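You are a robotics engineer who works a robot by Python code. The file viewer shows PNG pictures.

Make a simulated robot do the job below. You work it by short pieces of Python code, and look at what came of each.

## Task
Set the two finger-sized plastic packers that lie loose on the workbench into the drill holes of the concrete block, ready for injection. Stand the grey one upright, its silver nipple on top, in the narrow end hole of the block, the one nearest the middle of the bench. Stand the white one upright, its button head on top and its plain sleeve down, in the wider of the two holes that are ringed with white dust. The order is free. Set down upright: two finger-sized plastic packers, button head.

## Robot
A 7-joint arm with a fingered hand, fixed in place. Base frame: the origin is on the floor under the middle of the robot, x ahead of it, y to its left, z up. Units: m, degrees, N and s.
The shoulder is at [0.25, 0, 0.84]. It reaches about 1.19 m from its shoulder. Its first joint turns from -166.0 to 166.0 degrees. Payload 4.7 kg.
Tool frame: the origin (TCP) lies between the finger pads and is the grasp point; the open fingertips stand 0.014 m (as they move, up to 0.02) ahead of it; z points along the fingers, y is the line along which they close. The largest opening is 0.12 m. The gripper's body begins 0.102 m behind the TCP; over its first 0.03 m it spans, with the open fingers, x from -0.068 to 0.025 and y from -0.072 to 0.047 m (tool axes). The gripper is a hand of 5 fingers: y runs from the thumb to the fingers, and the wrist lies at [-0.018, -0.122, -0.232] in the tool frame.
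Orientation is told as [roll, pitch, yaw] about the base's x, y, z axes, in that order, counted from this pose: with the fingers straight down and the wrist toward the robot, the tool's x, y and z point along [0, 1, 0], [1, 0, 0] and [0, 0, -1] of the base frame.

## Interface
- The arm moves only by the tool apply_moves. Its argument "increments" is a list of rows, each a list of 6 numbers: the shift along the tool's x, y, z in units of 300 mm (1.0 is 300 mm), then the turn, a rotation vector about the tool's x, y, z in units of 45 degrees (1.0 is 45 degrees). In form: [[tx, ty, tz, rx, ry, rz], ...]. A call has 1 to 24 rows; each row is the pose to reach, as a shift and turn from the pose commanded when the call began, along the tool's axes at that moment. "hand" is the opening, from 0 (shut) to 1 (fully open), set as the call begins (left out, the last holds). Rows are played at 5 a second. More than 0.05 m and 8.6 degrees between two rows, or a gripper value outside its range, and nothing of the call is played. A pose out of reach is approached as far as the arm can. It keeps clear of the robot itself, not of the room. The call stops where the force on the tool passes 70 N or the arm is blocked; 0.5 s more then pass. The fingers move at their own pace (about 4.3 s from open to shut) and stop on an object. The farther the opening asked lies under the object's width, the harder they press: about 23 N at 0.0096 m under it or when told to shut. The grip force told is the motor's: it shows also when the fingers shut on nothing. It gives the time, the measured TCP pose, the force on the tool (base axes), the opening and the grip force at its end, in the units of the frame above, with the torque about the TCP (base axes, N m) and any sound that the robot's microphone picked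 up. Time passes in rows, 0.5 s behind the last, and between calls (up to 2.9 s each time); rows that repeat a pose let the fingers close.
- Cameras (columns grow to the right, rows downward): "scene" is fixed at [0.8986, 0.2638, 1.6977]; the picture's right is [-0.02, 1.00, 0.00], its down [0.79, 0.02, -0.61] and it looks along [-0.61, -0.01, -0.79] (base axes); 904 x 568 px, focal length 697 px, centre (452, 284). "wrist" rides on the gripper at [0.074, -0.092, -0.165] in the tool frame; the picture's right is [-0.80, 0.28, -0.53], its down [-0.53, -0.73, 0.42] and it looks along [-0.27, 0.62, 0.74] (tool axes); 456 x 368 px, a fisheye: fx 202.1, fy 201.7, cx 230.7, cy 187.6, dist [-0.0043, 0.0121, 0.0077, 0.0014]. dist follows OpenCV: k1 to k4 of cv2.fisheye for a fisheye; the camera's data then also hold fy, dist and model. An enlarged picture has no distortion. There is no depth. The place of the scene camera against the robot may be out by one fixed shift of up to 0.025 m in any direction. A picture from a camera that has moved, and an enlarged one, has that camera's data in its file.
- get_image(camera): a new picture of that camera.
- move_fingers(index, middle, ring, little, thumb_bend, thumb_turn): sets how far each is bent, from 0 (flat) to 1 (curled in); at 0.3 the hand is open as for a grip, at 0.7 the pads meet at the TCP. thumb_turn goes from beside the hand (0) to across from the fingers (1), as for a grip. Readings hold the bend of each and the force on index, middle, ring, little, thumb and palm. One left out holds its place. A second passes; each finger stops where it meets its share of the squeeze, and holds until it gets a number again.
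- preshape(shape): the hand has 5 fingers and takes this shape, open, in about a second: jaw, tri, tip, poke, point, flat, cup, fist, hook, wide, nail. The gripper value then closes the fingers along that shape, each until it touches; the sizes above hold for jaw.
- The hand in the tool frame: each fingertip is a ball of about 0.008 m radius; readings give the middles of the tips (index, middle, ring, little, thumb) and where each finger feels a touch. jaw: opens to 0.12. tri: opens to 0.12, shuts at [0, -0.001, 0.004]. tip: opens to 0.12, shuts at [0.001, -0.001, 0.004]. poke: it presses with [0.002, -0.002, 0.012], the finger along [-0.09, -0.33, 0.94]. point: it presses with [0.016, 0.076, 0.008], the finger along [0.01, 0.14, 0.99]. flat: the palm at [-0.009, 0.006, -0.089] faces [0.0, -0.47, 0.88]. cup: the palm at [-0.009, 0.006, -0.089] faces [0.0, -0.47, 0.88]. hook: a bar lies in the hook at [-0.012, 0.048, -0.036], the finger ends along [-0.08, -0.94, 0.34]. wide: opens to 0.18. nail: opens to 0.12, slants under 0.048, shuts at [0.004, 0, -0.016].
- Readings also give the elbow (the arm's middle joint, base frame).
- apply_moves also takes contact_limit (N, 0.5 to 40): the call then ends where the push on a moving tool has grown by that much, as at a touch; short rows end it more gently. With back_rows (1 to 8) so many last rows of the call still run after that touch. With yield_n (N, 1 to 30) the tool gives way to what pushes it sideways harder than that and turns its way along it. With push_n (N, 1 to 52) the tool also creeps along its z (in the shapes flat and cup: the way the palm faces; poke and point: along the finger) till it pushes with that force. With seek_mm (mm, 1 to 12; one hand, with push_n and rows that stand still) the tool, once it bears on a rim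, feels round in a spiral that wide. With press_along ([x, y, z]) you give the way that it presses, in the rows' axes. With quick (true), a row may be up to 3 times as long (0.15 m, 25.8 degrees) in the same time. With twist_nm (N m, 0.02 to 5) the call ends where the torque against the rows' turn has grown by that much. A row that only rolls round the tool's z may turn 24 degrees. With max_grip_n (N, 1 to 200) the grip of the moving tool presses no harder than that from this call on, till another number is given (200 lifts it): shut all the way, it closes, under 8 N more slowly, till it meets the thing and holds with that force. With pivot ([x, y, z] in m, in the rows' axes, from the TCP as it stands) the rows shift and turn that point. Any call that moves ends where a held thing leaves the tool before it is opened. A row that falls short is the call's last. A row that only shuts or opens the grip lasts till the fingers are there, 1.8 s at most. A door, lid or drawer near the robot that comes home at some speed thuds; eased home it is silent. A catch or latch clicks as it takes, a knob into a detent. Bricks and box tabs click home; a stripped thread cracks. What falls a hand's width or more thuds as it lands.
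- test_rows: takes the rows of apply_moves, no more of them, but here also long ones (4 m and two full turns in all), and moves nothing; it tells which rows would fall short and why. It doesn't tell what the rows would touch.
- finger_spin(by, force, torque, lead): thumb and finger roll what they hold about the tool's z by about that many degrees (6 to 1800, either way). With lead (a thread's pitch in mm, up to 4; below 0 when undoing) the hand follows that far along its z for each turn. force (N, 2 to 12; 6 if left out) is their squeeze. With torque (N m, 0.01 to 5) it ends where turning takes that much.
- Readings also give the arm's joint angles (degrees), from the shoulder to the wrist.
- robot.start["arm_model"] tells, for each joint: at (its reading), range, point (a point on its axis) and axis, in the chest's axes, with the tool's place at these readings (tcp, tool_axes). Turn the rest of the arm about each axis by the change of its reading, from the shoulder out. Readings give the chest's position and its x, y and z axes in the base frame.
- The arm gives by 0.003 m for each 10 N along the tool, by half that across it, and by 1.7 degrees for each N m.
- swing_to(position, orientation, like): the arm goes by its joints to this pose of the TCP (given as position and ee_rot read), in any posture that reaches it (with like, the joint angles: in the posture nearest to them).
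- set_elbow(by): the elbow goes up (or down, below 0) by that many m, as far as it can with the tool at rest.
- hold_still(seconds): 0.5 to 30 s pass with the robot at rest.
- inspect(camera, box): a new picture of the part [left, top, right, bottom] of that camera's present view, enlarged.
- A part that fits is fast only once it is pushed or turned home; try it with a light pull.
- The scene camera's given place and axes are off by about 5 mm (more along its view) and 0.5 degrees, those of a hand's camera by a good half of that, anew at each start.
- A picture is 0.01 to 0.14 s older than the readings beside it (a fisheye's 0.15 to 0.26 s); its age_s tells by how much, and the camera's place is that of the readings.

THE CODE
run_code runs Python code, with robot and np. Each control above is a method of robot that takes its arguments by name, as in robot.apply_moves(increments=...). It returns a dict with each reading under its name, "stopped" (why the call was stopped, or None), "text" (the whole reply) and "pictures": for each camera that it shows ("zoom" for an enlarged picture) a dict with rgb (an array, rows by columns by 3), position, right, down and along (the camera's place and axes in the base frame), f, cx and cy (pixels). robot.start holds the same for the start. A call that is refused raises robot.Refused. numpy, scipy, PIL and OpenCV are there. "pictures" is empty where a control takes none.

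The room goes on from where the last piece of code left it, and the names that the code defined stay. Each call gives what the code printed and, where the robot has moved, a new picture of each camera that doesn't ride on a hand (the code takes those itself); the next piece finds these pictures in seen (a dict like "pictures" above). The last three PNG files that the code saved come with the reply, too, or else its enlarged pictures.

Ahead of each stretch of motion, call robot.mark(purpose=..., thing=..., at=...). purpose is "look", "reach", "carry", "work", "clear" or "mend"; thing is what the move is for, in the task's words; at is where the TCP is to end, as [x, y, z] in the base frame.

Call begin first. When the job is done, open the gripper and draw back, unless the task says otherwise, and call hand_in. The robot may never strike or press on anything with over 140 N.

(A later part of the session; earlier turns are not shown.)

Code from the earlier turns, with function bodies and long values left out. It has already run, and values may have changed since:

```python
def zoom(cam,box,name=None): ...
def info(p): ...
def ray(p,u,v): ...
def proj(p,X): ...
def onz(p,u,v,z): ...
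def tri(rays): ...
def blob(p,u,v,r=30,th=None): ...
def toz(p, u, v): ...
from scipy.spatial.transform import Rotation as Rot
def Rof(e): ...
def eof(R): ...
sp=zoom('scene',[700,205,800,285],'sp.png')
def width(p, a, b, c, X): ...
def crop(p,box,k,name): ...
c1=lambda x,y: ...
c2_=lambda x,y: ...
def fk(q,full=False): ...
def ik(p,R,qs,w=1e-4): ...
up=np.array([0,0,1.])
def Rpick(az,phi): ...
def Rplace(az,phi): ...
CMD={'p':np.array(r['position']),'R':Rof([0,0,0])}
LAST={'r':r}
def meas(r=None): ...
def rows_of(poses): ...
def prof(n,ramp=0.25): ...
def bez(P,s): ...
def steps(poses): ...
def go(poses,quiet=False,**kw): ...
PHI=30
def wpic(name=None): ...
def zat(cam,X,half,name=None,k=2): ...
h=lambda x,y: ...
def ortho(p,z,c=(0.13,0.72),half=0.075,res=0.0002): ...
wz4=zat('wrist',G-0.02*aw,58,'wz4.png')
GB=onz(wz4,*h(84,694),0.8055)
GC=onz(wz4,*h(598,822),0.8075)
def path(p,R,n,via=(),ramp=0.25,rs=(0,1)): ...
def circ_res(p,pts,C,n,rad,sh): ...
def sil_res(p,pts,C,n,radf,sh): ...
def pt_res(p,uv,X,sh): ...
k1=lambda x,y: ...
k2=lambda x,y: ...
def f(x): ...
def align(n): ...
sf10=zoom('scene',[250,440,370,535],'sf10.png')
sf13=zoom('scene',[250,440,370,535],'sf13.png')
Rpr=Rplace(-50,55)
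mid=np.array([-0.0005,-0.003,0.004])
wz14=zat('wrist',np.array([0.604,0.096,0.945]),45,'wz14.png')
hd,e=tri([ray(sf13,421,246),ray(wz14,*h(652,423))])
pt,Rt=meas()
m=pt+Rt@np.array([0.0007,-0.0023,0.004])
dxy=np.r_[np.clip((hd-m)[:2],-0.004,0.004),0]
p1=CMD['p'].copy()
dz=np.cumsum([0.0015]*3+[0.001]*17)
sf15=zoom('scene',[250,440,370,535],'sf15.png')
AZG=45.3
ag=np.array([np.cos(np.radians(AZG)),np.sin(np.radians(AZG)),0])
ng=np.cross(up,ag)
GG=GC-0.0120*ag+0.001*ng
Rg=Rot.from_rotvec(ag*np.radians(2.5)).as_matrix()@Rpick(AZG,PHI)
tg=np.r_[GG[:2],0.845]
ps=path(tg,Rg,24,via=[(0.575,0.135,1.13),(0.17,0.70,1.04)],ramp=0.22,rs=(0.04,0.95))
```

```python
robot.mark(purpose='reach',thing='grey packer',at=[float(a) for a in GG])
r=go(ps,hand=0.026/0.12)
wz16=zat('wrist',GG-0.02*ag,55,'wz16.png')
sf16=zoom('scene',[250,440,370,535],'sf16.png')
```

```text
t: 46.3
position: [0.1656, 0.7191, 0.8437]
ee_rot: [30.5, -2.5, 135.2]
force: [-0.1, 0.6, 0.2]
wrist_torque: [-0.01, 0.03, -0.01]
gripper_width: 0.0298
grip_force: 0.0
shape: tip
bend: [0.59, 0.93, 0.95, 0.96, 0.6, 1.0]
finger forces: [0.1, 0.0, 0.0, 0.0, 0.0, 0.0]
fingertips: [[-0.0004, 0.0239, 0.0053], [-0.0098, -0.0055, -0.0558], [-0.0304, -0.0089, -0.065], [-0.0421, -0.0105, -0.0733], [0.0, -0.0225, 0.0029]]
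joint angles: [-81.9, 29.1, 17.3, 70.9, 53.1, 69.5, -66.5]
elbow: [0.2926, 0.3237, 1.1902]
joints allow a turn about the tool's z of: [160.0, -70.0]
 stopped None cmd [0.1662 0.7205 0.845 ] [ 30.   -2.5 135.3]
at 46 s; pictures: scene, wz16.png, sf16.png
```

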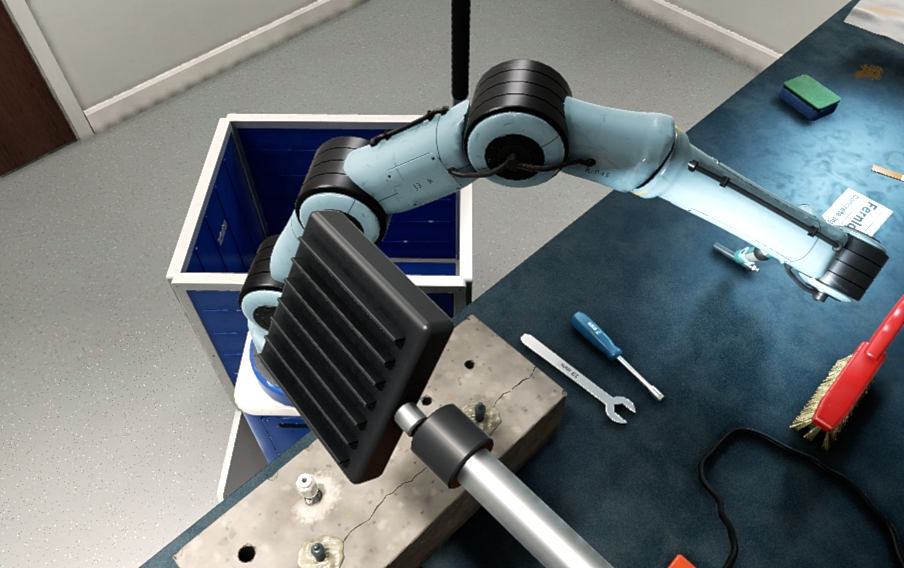

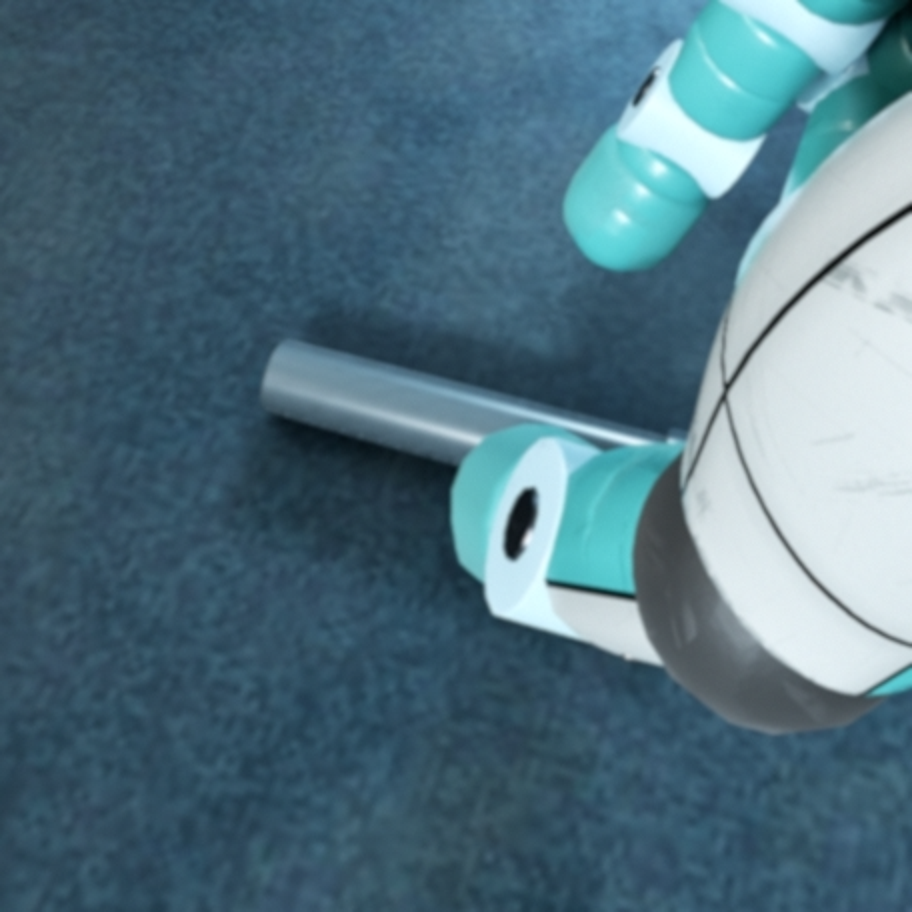

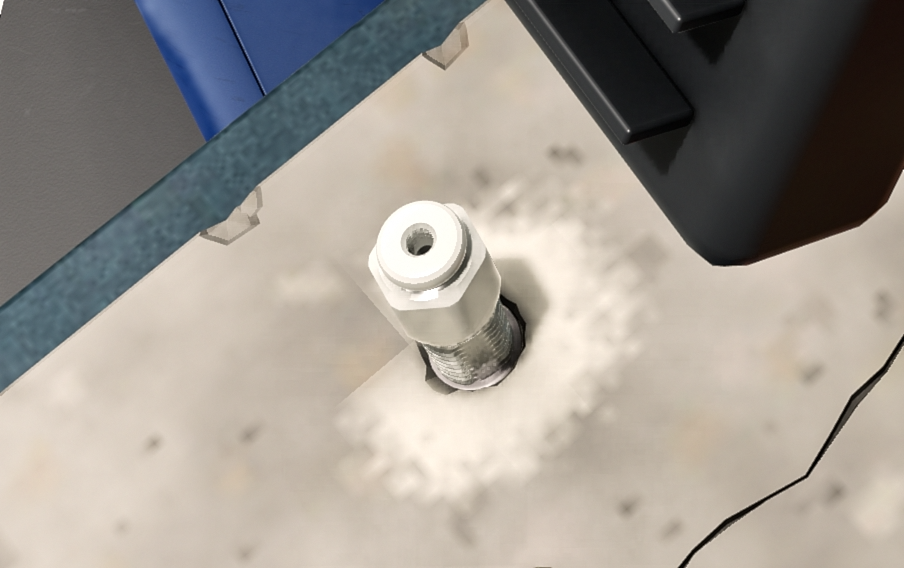

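```python
print(onz(wz16,*h(278,376),0.8055),GB)
zs=[0.841,0.836,0.831,0.827,0.8235,0.821]+list(np.arange(0.8192,0.8085,-0.0012))
r=go([(np.r_[GG[:2],z],Rg) for z in zs],contact_limit=3)
wz17=zat('wrist',GG-0.02*ag,55,'wz17.png')
sf17=zoom('scene',[700,205,800,285],'sf17.png')
```

```text
[0.127  0.6812 0.8055] [0.1265 0.68   0.8055]
t: 49.4
position: [0.1669, 0.7195, 0.8161]
ee_rot: [30.4, -2.5, 135.3]
force: [-0.1, 0.3, 2.2]
wrist_torque: [-0.03, -0.08, -0.01]
gripper_width: 0.0264
grip_force: 0.2
shape: tip
bend: [0.59, 0.93, 0.95, 0.96, 0.62, 1.0]
finger forces: [0.0, 0.1, 0.0, 0.0, 2.4, 0.0]
fingertips: [[-0.0004, 0.0239, 0.0053], [-0.0098, -0.0055, -0.0558], [-0.0304, -0.0089, -0.065], [-0.0421, -0.0105, -0.0733], [-0.0003, -0.0219, 0.0046]]
touch: [-, -, -, -, [-0.0053, -0.0232, 0.0142]]
joint angles: [-81.8, 30.1, 18.5, 71.2, 53.7, 68.2, -68.7]
elbow: [0.296, 0.3299, 1.1807]
joints allow a turn about the tool's z of: [160.0, -70.0]
 stopped stopped in row 13: the force on the tool changed by as much as was asked; the commanded pose now lies on the row's line, as far along as the tool got cmd [0.1669 0.7195 0.8161] [ 30.4  -2.5 135.3]
at 49 s; pictures: scene, wz17.png, sf17.png
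```

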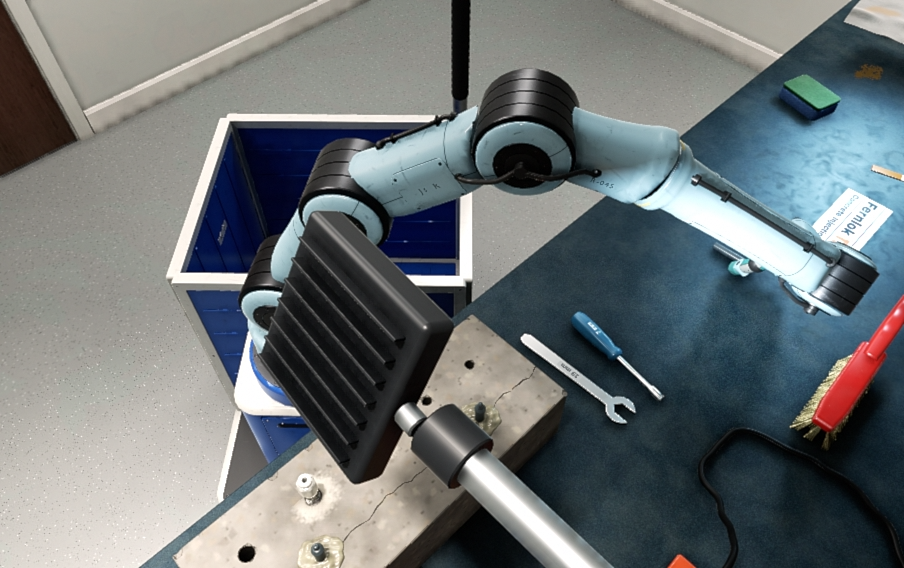

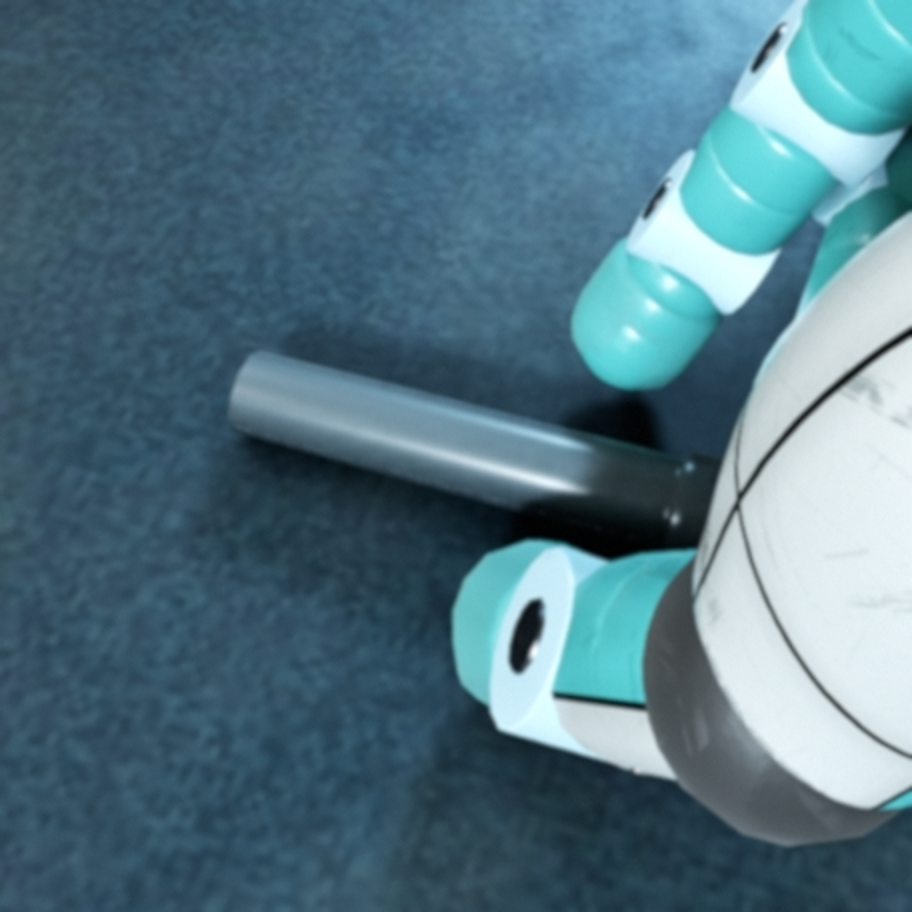

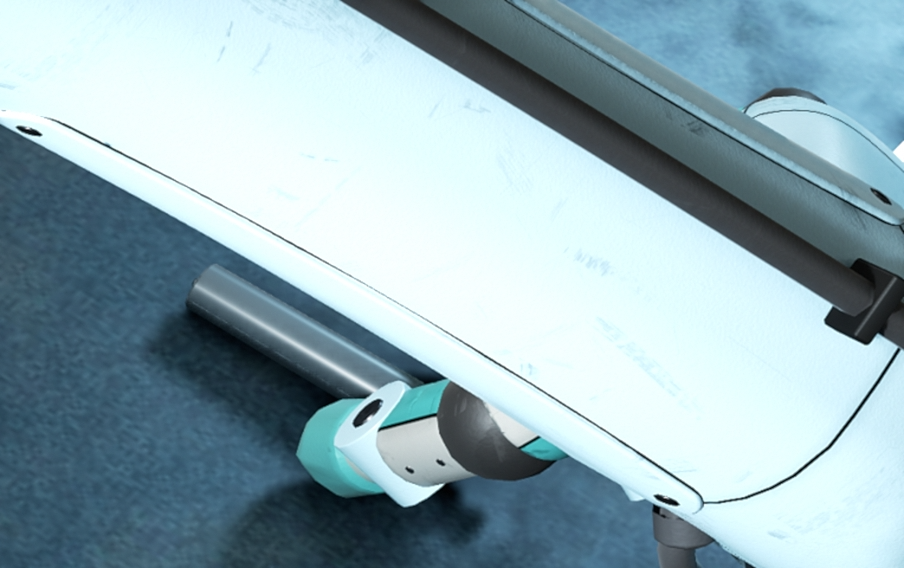

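```python
pt,Rt=meas()
A=onz(wz17,*h(248,391),0.8055);Bq=onz(wz17,*h(512,462),0.8067);print((A-pt)@ng,(Bq-pt)@ng,(A-pt)@ag)
r=go([(CMD['p'],CMD['R'])]*6,hand=0,max_grip_n=8)
wz18=zat('wrist',GG-0.02*ag,55,'wz18.png')
sf18=zoom('scene',[700,205,800,285],'sf18.png')
```

```text
0.0017183452407975724 0.0019170662865614708 -0.055943260164367854
t: 52.0
position: [0.1662, 0.7185, 0.8163]
ee_rot: [30.4, -2.7, 135.3]
force: [0.6, 0.1, 0.2]
mean force: [0.01, 0.0, 0.61]
wrist_torque: [-0.01, -0.02, -0.03]
gripper_width: 0.0057
grip_force: 3.2
shape: tip
bend: [0.66, 0.98, 1.0, 1.0, 0.67, 1.0]
finger forces: [4.0, 0.1, 0.0, 0.1, 4.3, 0.0]
fingertips: [[0.0007, 0.012, 0.0054], [-0.0102, -0.0045, -0.0635], [-0.0288, -0.0075, -0.0741], [-0.0439, -0.008, -0.0804], [-0.0006, -0.0129, 0.0029]]
touch: [[0.0003, 0.0059, 0.0075], -, -, -, [-0.001, -0.0061, 0.0058]]
joint angles: [-81.9, 29.9, 18.7, 71.4, 53.8, 68.1, -68.9]
elbow: [0.2977, 0.3288, 1.1834]
joints allow a turn about the tool's z of: [160.0, -70.0]
 stopped None cmd [0.1669 0.7195 0.8161] [ 30.4  -2.5 135.3]
at 52 s; pictures: scene, wz18.png, sf18.png
```

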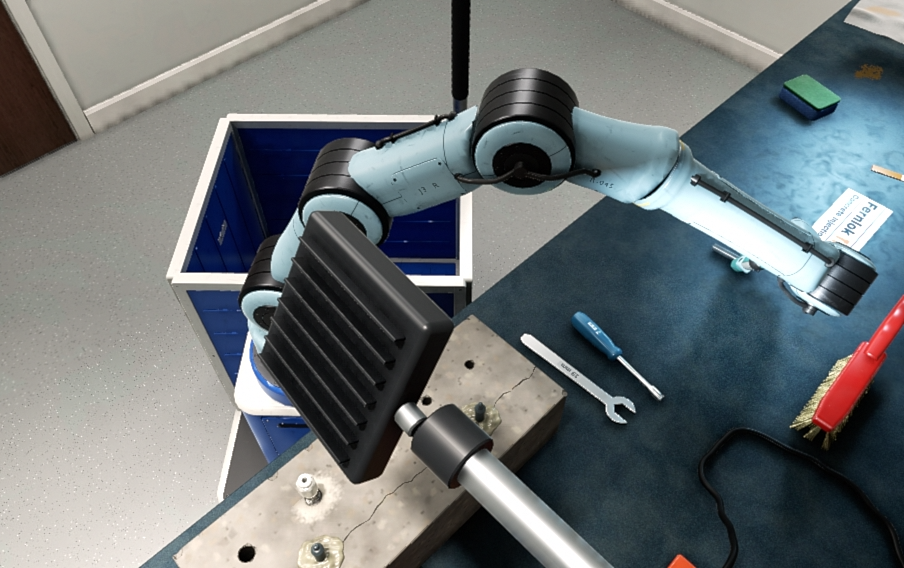

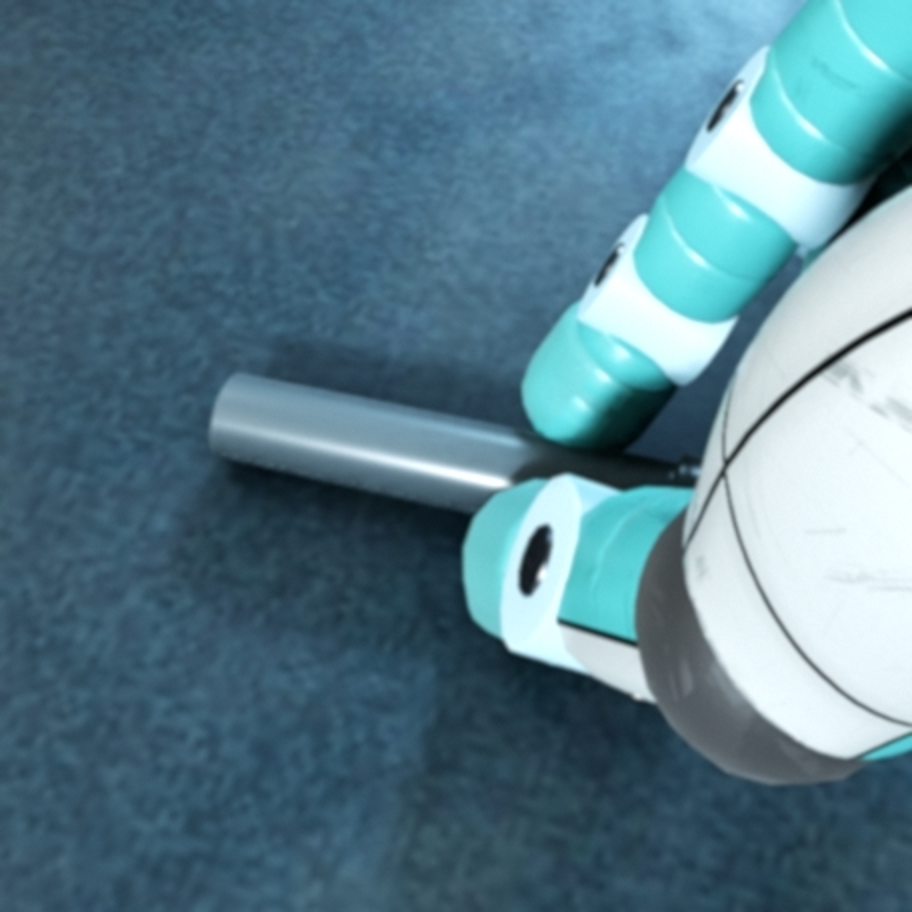

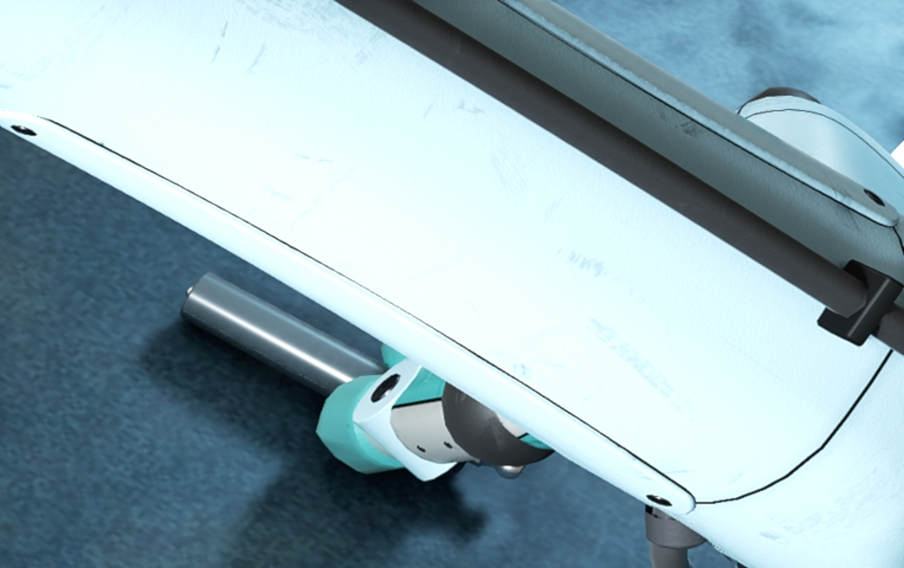

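```python
robot.mark(purpose='carry',thing='grey packer',at=[0.427,0.277,0.93])
r=go(path(CMD['p']+[0,0,0.03],CMD['R'],5,ramp=0.4))
wz19=zat('wrist',GG-0.02*ag+[0,0,0.03],55,'wz19.png')
sf19=zoom('scene',[700,205,800,285],'sf19.png')
```

```text
t: 53.2
position: [0.1673, 0.7193, 0.8428]
ee_rot: [30.4, -2.7, 135.3]
force: [0.4, -0.4, 0.9]
wrist_torque: [-0.02, -0.03, 0.01]
gripper_width: 0.0
grip_force: 1.8
shape: tip
bend: [0.67, 0.93, 0.95, 0.96, 0.7, 1.0]
finger forces: [0.0, 0.1, 0.1, 0.1, 0.0, 0.0]
fingertips: [[0.0017, 0.0083, 0.006], [-0.0111, -0.0052, -0.0554], [-0.029, -0.0084, -0.0664], [-0.0432, -0.0097, -0.0741], [0.0001, -0.0091, 0.0034]]
joint angles: [-81.8, 29.3, 17.4, 70.5, 53.0, 69.7, -66.5]
elbow: [0.2981, 0.3239, 1.1888]
joints allow a turn about the tool's z of: [160.0, -70.0]
 stopped stopped in row 5: the held thing left the tool; the commanded pose is now the measured one cmd [0.1673 0.7193 0.8428] [ 30.4  -2.7 135.3]
at 53 s; pictures: scene, wz19.png, sf19.png
```

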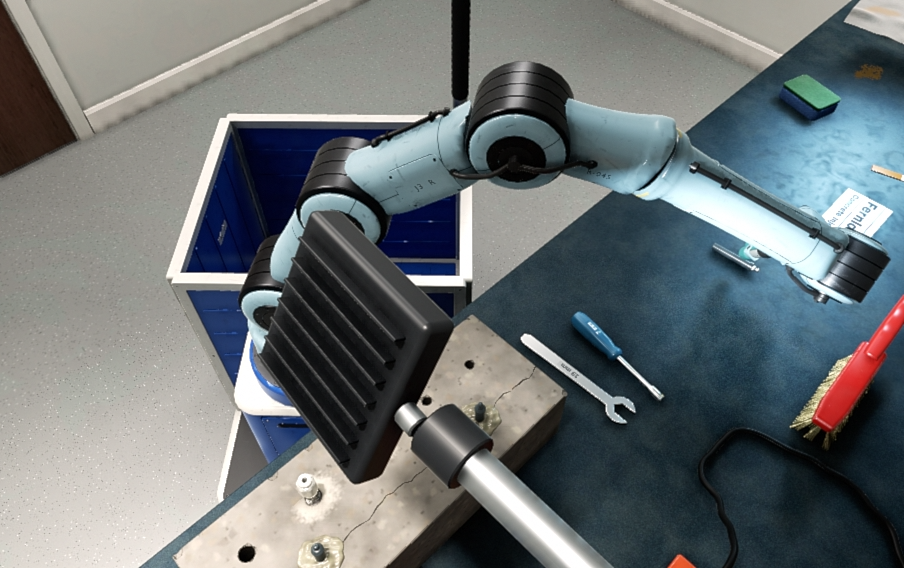

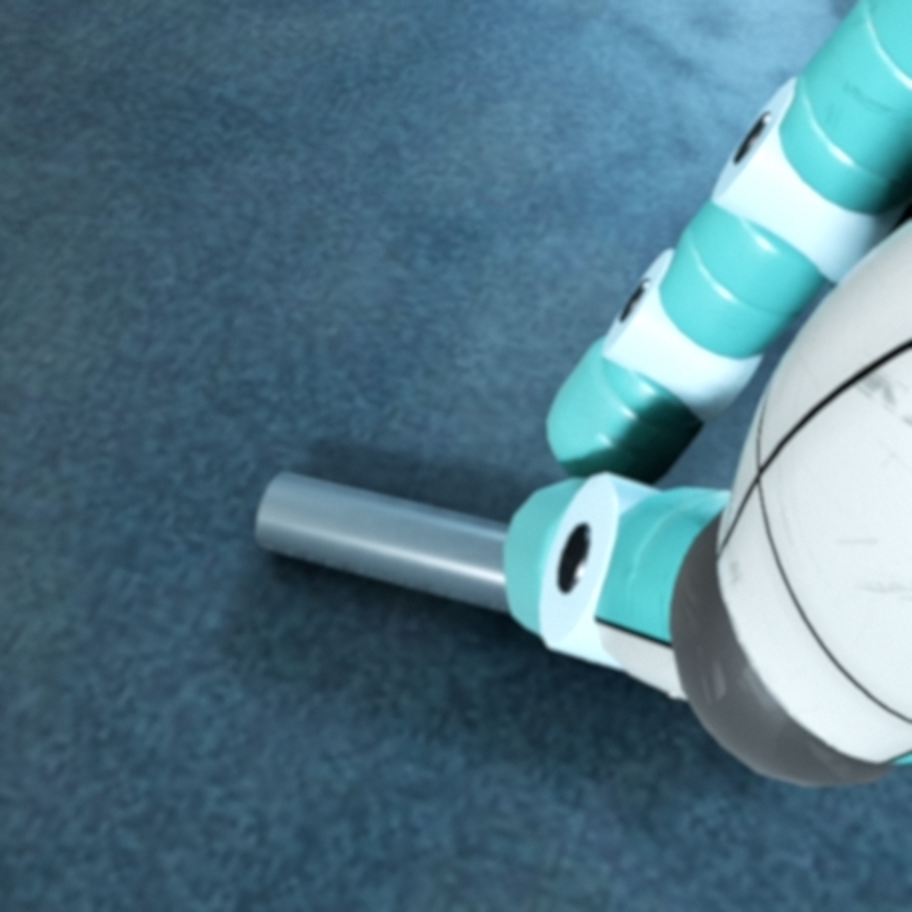

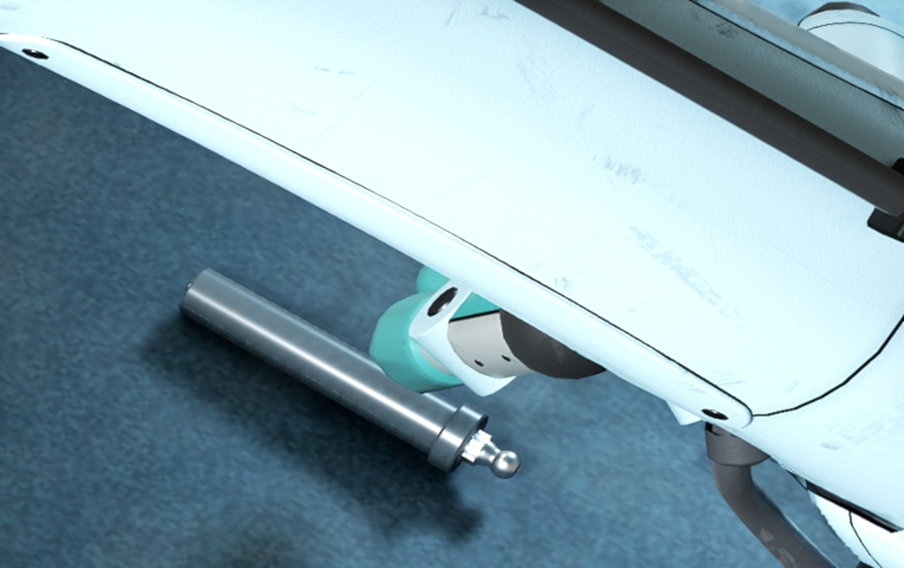

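```python
def tray(p,uv,pos,e):
    o,d=ray(p,*uv);R=Rof(e);return R.T@(o-np.array(pos)),R.T@d
P10=((0.6032,0.1034,0.9504),(-57.9,1.4,39.9));P15=((0.6061,0.1015,0.9746),(-35.2,-0.4,40.1))
for a in [(443,50),(512,56),(555,155),(630,225),(575,292)]:
    for b in [(298,118),(391,190),(508,222)]:
        X,e=tri([tray(sf10,a,*P10),tray(sf15,b,*P15)])
        if e[0]<0.004: print(a,b,X,round(e[0],4))
for a in [(443,50),(512,56),(555,155),(630,225),(575,292)]:
    o,d=tray(sf10,a,*P10);print(a,[ (o+d*(xx-o[0])/d[0]).round(3) for xx in (-0.005,-0.021,-0.042,-0.06)])
print(onz(sp,204,286,0.812),onz(sf19,195,291,0.812),onz(sp,507,464,0.814),onz(sf19,505,464,0.814))
```

```text
(443, 50) (298, 118) [-0.0458 -0.0068 -0.0409] 0.0034
(512, 56) (298, 118) [-0.0597  0.0077 -0.0578] 0.0004
(555, 155) (391, 190) [-0.0423  0.0182 -0.0454] 0.0004
(630, 225) (508, 222) [-0.0207  0.0277 -0.039 ] 0.0001
(575, 292) (508, 222) [ 0.0017  0.0158 -0.013 ] 0.0033
(443, 50) [array([-0.005, -0.031, -0.022]), array([-0.021, -0.023, -0.03 ]), array([-0.042, -0.012, -0.04 ]), array([-0.06 , -0.003, -0.049])]
(512, 56) [array([-0.005, -0.02 , -0.032]), array([-0.021, -0.012, -0.04 ]), array([-0.042, -0.001, -0.05 ]), array([-0.06 ,  0.007, -0.058])]
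(555, 155) [array([-0.005,  0.   , -0.028]), array([-0.021,  0.008, -0.035]), array([-0.042,  0.018, -0.045]), array([-0.06 ,  0.026, -0.054])]
(630, 225) [array([-0.005,  0.021, -0.032]), array([-0.021,  0.028, -0.039]), array([-0.042,  0.037, -0.049]), array([-0.06 ,  0.045, -0.057])]
(575, 292) [array([-0.005,  0.022, -0.015]), array([-0.021,  0.029, -0.023]), array([-0.042,  0.038, -0.034]), array([-0.06 ,  0.046, -0.043])]
[0.1212 0.6895 0.812 ] [0.1228 0.6871 0.812 ] [0.1757 0.7467 0.814 ] [0.1757 0.7463 0.814 ]
at 53 s; pictures: none, as the robot has not moved
```

```python
AZG=47.0
ag=np.array([np.cos(np.radians(AZG)),np.sin(np.radians(AZG)),0]);ng=np.cross(up,ag)
Gp=GC-0.0140*ag+0.0005*ng;Gp[2]=0.8068
PHG=20
Rg=Rpick(AZG,PHG)
cN=np.array([0.004,0,-0.016])
tg=Gp-Rg@cN;print(tg)
robot.mark(purpose='mend',thing='grey packer',at=[float(a) for a in tg])
r=robot.preshape(shape='nail');LAST['r']=r;print(r['text'])
hov=np.r_[tg[:2],0.832]
r=go(path(hov,Rg,16,ramp=0.3),hand=0.024/0.12)
wz20=zat('wrist',Gp-0.01*ag+[0,0,0.03],55,'wz20.png')
sf20=zoom('scene',[700,205,800,285],'sf20.png')
```

```text
[0.1643 0.7171 0.7904]
t: 54.1
position: [0.1674, 0.7192, 0.8428]
ee_rot: [30.4, -2.7, 135.3]
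force: [0.2, 0.4, -0.1]
wrist_torque: [-0.04, -0.01, 0.03]
gripper_width: 0.1106
grip_force: 0.2
shape: nail
bend: [0.31, 0.93, 0.95, 0.96, 0.33, 0.98]
finger forces: [0.0, 0.1, 0.0, 0.0, 0.0, 0.0]
fingertips: [[-0.0001, 0.0657, 0.0035], [-0.0109, -0.0043, -0.0558], [-0.029, -0.0084, -0.0664], [-0.0425, -0.0105, -0.0723], [-0.0005, -0.0679, 0.0025]]
joint angles: [-81.8, 29.3, 17.4, 70.5, 53.0, 69.7, -66.5]
elbow: [0.2965, 0.3213, 1.1885]
chest position: [0.25, -0.0003, 0.8386]
chest axes: [[1.0, 0.0, -0.0001], [0.0, 1.0, -0.0002], [0.0001, 0.0002, 1.0]]
t: 57.7
position: [0.1643, 0.7169, 0.8311]
ee_rot: [19.9, 0.1, 137.3]
force: [0.3, -0.1, 0.1]
wrist_torque: [0.04, 0.0, 0.0]
gripper_width: 0.0246
grip_force: 0.0
shape: nail
bend: [0.72, 0.93, 0.95, 0.96, 0.48, 1.0]
finger forces: [0.0, 0.1, 0.1, 0.0, 0.0, 0.0]
fingertips: [[0.0029, 0.0213, -0.0149], [-0.01, -0.0056, -0.0568], [-0.0298, -0.008, -0.0657], [-0.0425, -0.0105, -0.0723], [0.0028, -0.0219, -0.0169]]
joint angles: [-84.5, 25.4, 18.5, 73.4, 46.9, 61.6, -69.0]
elbow: [0.2795, 0.3025, 1.2041]
joints allow a turn about the tool's z of: [170.0, -80.0]
 stopped None cmd [0.1643 0.7171 0.832 ] [ 20.   0. 137.]
at 58 s; pictures: scene, wz20.png, sf20.png
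```

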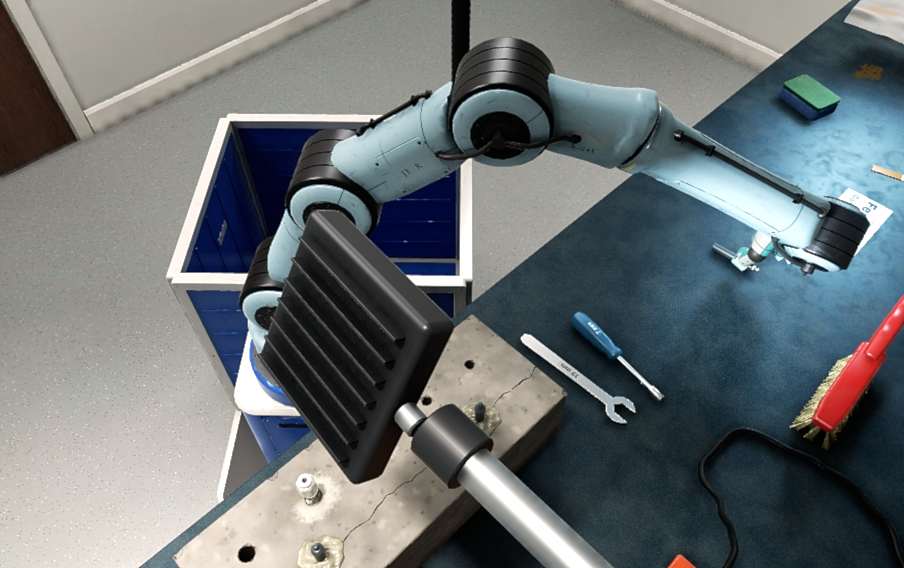

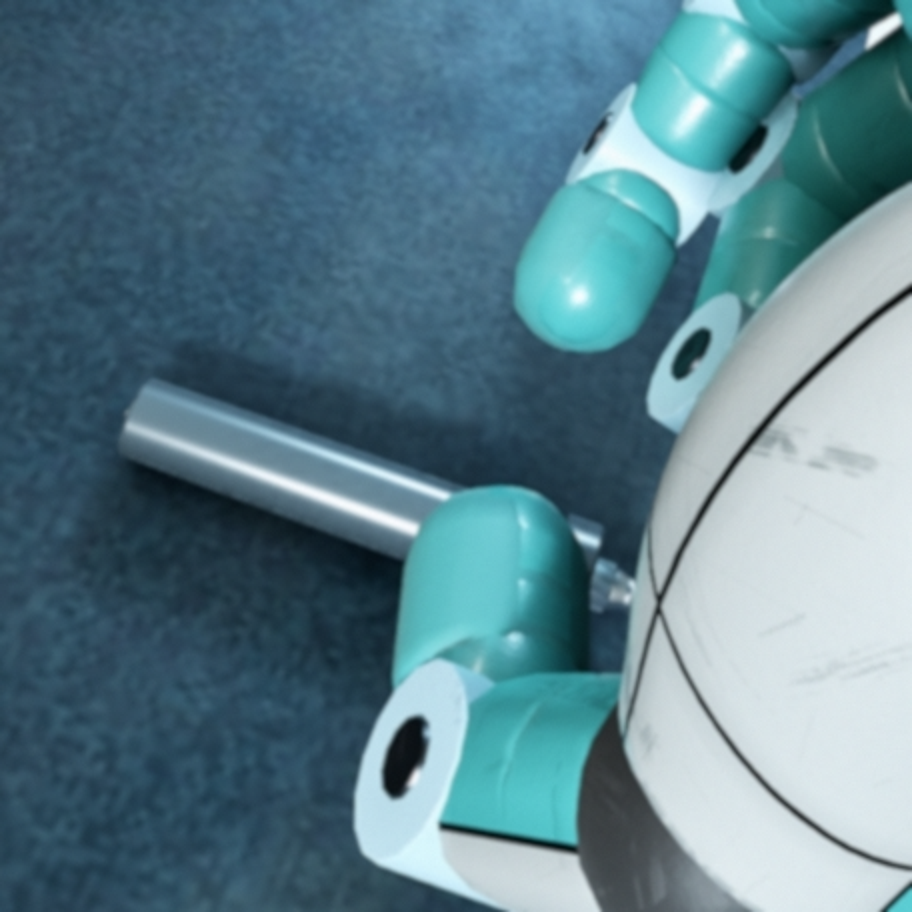

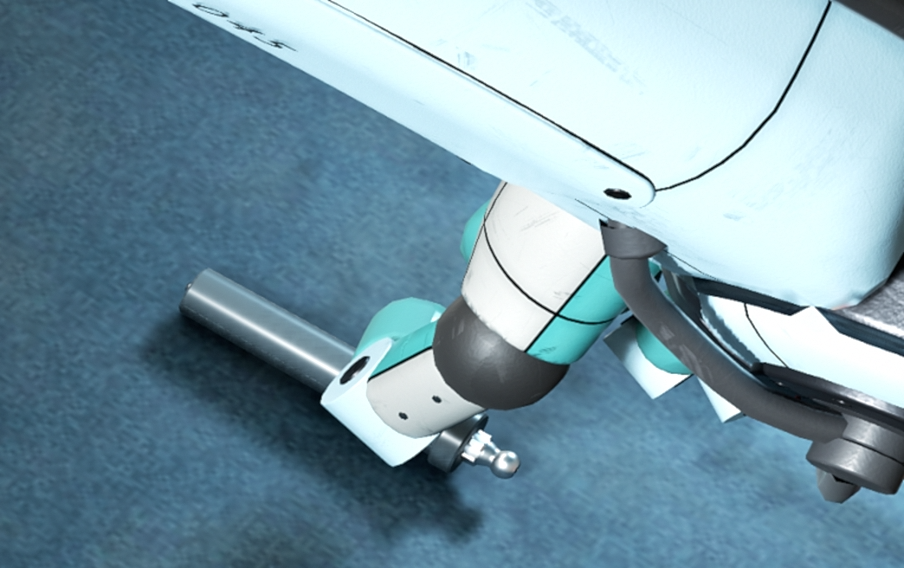

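```python
pt,Rt=meas()
A=onz(wz20,*h(138,417),0.8055);Bq=onz(wz20,*h(590,578),0.8075);print(A,Bq,(A-Gp)@ng,(Bq-Gp)@ng,(A-Gp)@ag,(Bq-Gp)@ag)
zs=[0.828,0.823,0.818,0.813,0.808,0.804,0.8015]+list(np.arange(0.7995,0.787,-0.0012))
r=go([(np.r_[tg[:2],z],Rg) for z in zs],contact_limit=3)
wz21=zat('wrist',Gp-0.015*ag,60,'wz21.png')
sf21=zoom('scene',[700,215,800,295],'sf21.png')
```

```text
[0.1287 0.677  0.8055] [0.1754 0.7284 0.8075] -0.0013305818872900988 -0.00039436366538070274 -0.05530744374366045 0.014110001871254925
t: 61.6
position: [0.1631, 0.7187, 0.7937]
ee_rot: [19.8, 0.1, 137.3]
force: [0.9, -0.6, 2.1]
wrist_torque: [0.01, -0.02, -0.03]
gripper_width: 0.0246
grip_force: 0.0
shape: nail
bend: [0.72, 0.93, 0.95, 0.96, 0.48, 1.0]
finger forces: [0.1, 0.1, 0.0, 0.0, 1.8, 0.0]
fingertips: [[0.0029, 0.0213, -0.0149], [-0.01, -0.0056, -0.0568], [-0.0298, -0.008, -0.0657], [-0.0425, -0.0105, -0.0723], [0.0025, -0.021, -0.0163]]
touch: [-, -, -, -, [-0.0019, -0.0134, -0.0077]]
joint angles: [-84.5, 26.6, 20.5, 73.9, 48.4, 59.0, -72.1]
elbow: [0.2805, 0.3176, 1.1941]
joints allow a turn about the tool's z of: [170.0, -80.0]
 stopped stopped in row 17: the force on the tool changed by as much as was asked; the commanded pose now lies on the row's line, as far along as the tool got cmd [0.1631 0.7187 0.7937] [ 19.8   0.1 137.3]
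at 62 s; pictures: scene, wz21.png, sf21.png
```

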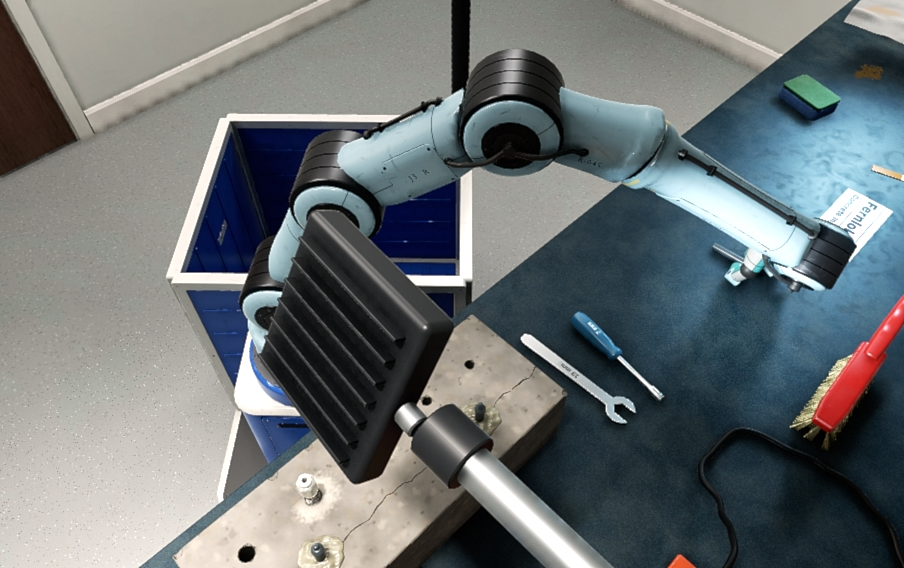

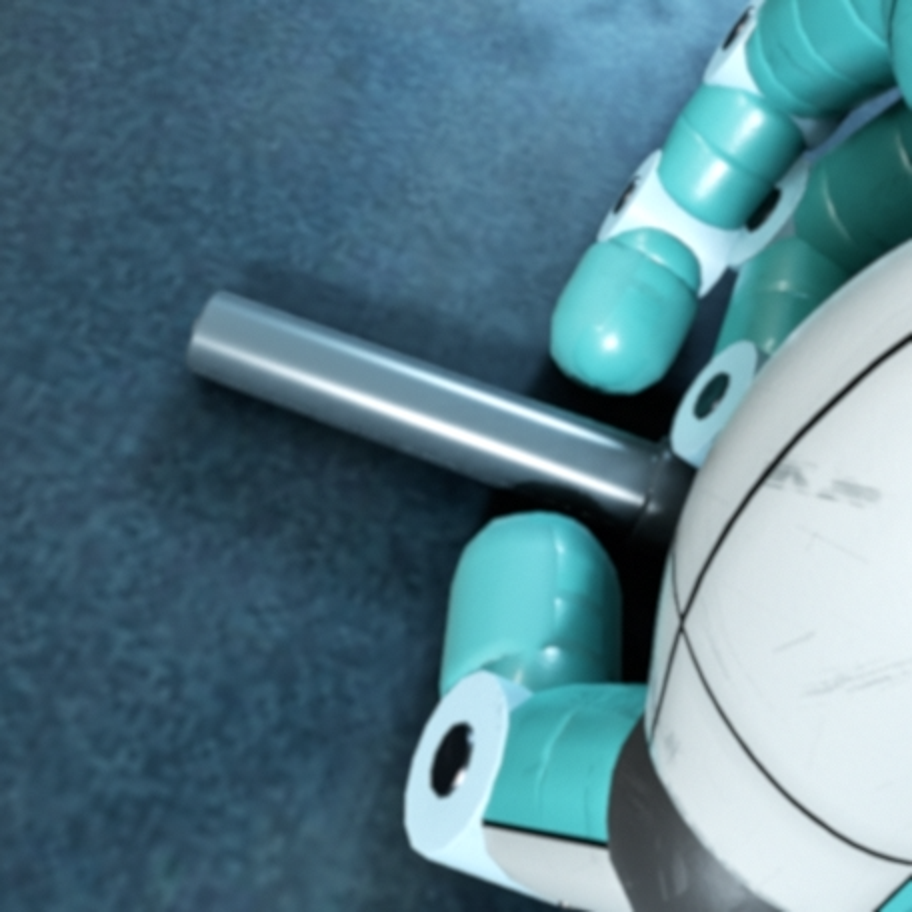

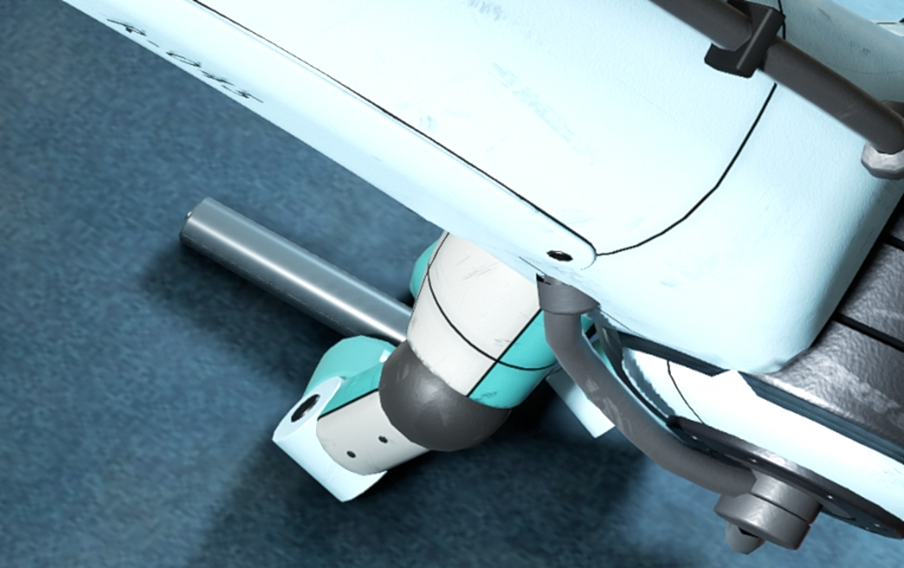

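```python
dn=[float(a) for a in CMD['R'].T@(-up)]
r=go([(CMD['p'],CMD['R'])]*6,hand=0,max_grip_n=5,push_n=3,press_along=dn)
wz22=zat('wrist',Gp-0.015*ag,60,'wz22.png')
sf22=zoom('scene',[700,215,800,295],'sf22.png')
```

```text
t: 64.1
position: [0.1633, 0.7185, 0.7933]
ee_rot: [19.8, 0.1, 137.3]
force: [-1.2, 0.1, 3.7]
mean force: [-0.28, -0.42, 3.0]
wrist_torque: [-0.01, -0.01, -0.01]
gripper_width: 0.0067
grip_force: 4.9
shape: nail
bend: [0.75, 0.99, 1.0, 1.0, 0.48, 1.0]
finger forces: [6.1, 0.0, 0.0, 0.1, 5.8, 0.1]
fingertips: [[0.0044, 0.0107, -0.0147], [-0.0098, -0.0028, -0.0674], [-0.0301, -0.006, -0.0749], [-0.0441, -0.0071, -0.0823], [0.0031, -0.0157, -0.017]]
touch: [[0.0017, 0.0052, -0.0132], -, -, -, [0.0014, -0.0091, -0.0122]]
joint angles: [-84.5, 26.5, 20.5, 74.0, 48.5, 59.0, -72.2]
elbow: [0.2811, 0.315, 1.1949]
joints allow a turn about the tool's z of: [170.0, -80.0]
 stopped None cmd [0.1633 0.7185 0.7933] [ 19.8   0.1 137.3]
at 64 s; pictures: scene, wz22.png, sf22.png
```

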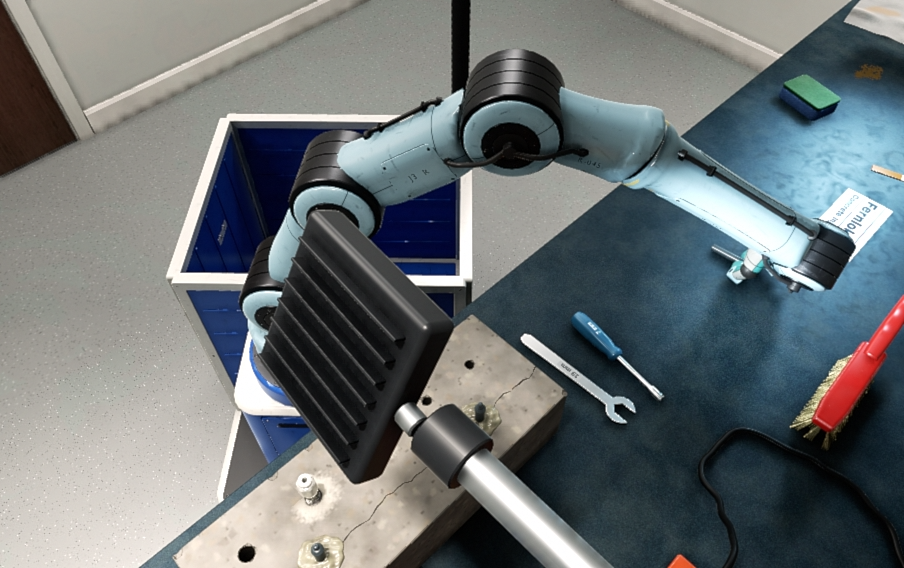

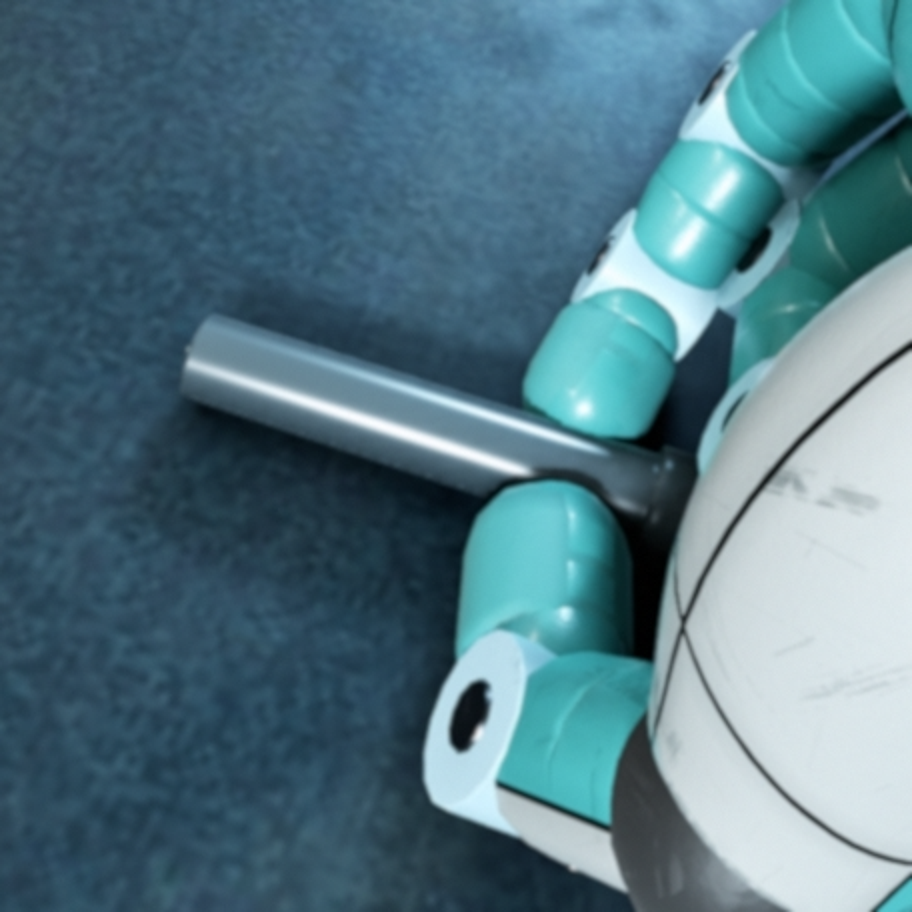

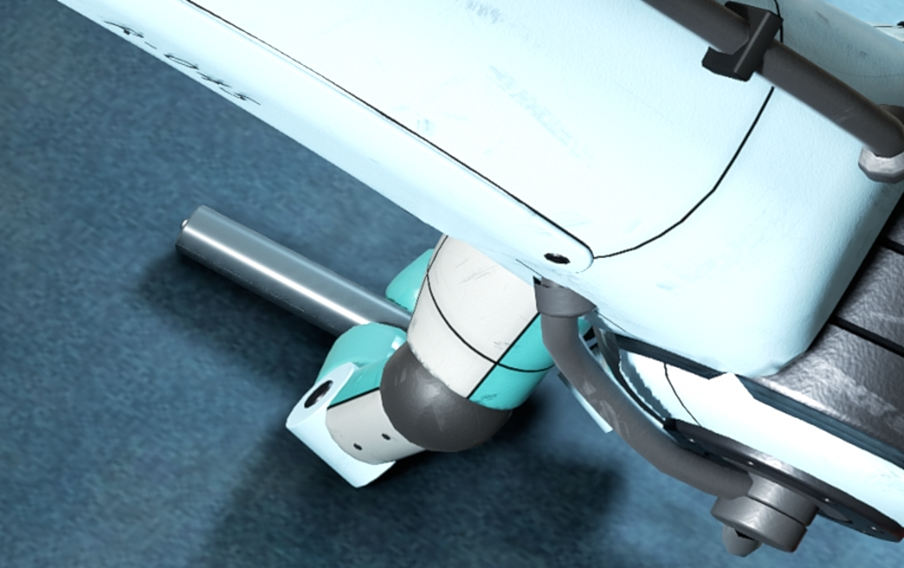

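```python
pt,Rt=meas()
A=onz(wz22,*h(201,356),0.8055);Bq=onz(wz22,*h(500,448),0.8066);print(Rt.T@(A-pt),Rt.T@(A-Bq)/np.linalg.norm(A-Bq))
gtipT=Rt.T@(A-pt);gdirT=Rt.T@(A-Bq)/np.linalg.norm(A-Bq)
robot.mark(purpose='carry',thing='grey packer',at=[0.435,0.267,0.93])
r=go([(CMD['p']+[0,0,d],CMD['R']) for d in (0.003,0.009,0.017,0.024,0.028)])
wz23=zat('wrist',Gp-0.015*ag+[0,0,0.027],60,'wz23.png')
sf23=zoom('scene',[700,215,800,295],'sf23.png')
```

```text
[ 0.0527 -0.0052  0.006 ] [ 0.9301 -0.0591  0.3626]
t: 65.5
position: [0.1641, 0.7187, 0.8209]
ee_rot: [19.8, 0.1, 137.3]
force: [-0.7, -0.4, 0.2]
wrist_torque: [-0.01, -0.02, 0.0]
gripper_width: 0.0075
grip_force: 2.6
shape: nail
bend: [0.74, 0.98, 0.99, 1.0, 0.48, 1.0]
finger forces: [2.6, 0.0, 0.0, 0.1, 2.5, 0.0]
fingertips: [[0.004, 0.0112, -0.015], [-0.0103, -0.0036, -0.0634], [-0.0303, -0.0055, -0.0734], [-0.0428, -0.0083, -0.0799], [0.0031, -0.0157, -0.017]]
touch: [[0.0034, 0.0033, -0.0137], -, -, -, [0.0011, -0.0075, -0.015]]
joint angles: [-84.4, 25.7, 19.3, 73.4, 47.3, 60.8, -69.8]
elbow: [0.2783, 0.3084, 1.201]
joints allow a turn about the tool's z of: [170.0, -80.0]
 stopped None cmd [0.1633 0.7185 0.8213] [ 19.8   0.1 137.3]
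at 66 s; pictures: scene, wz23.png, sf23.png
```

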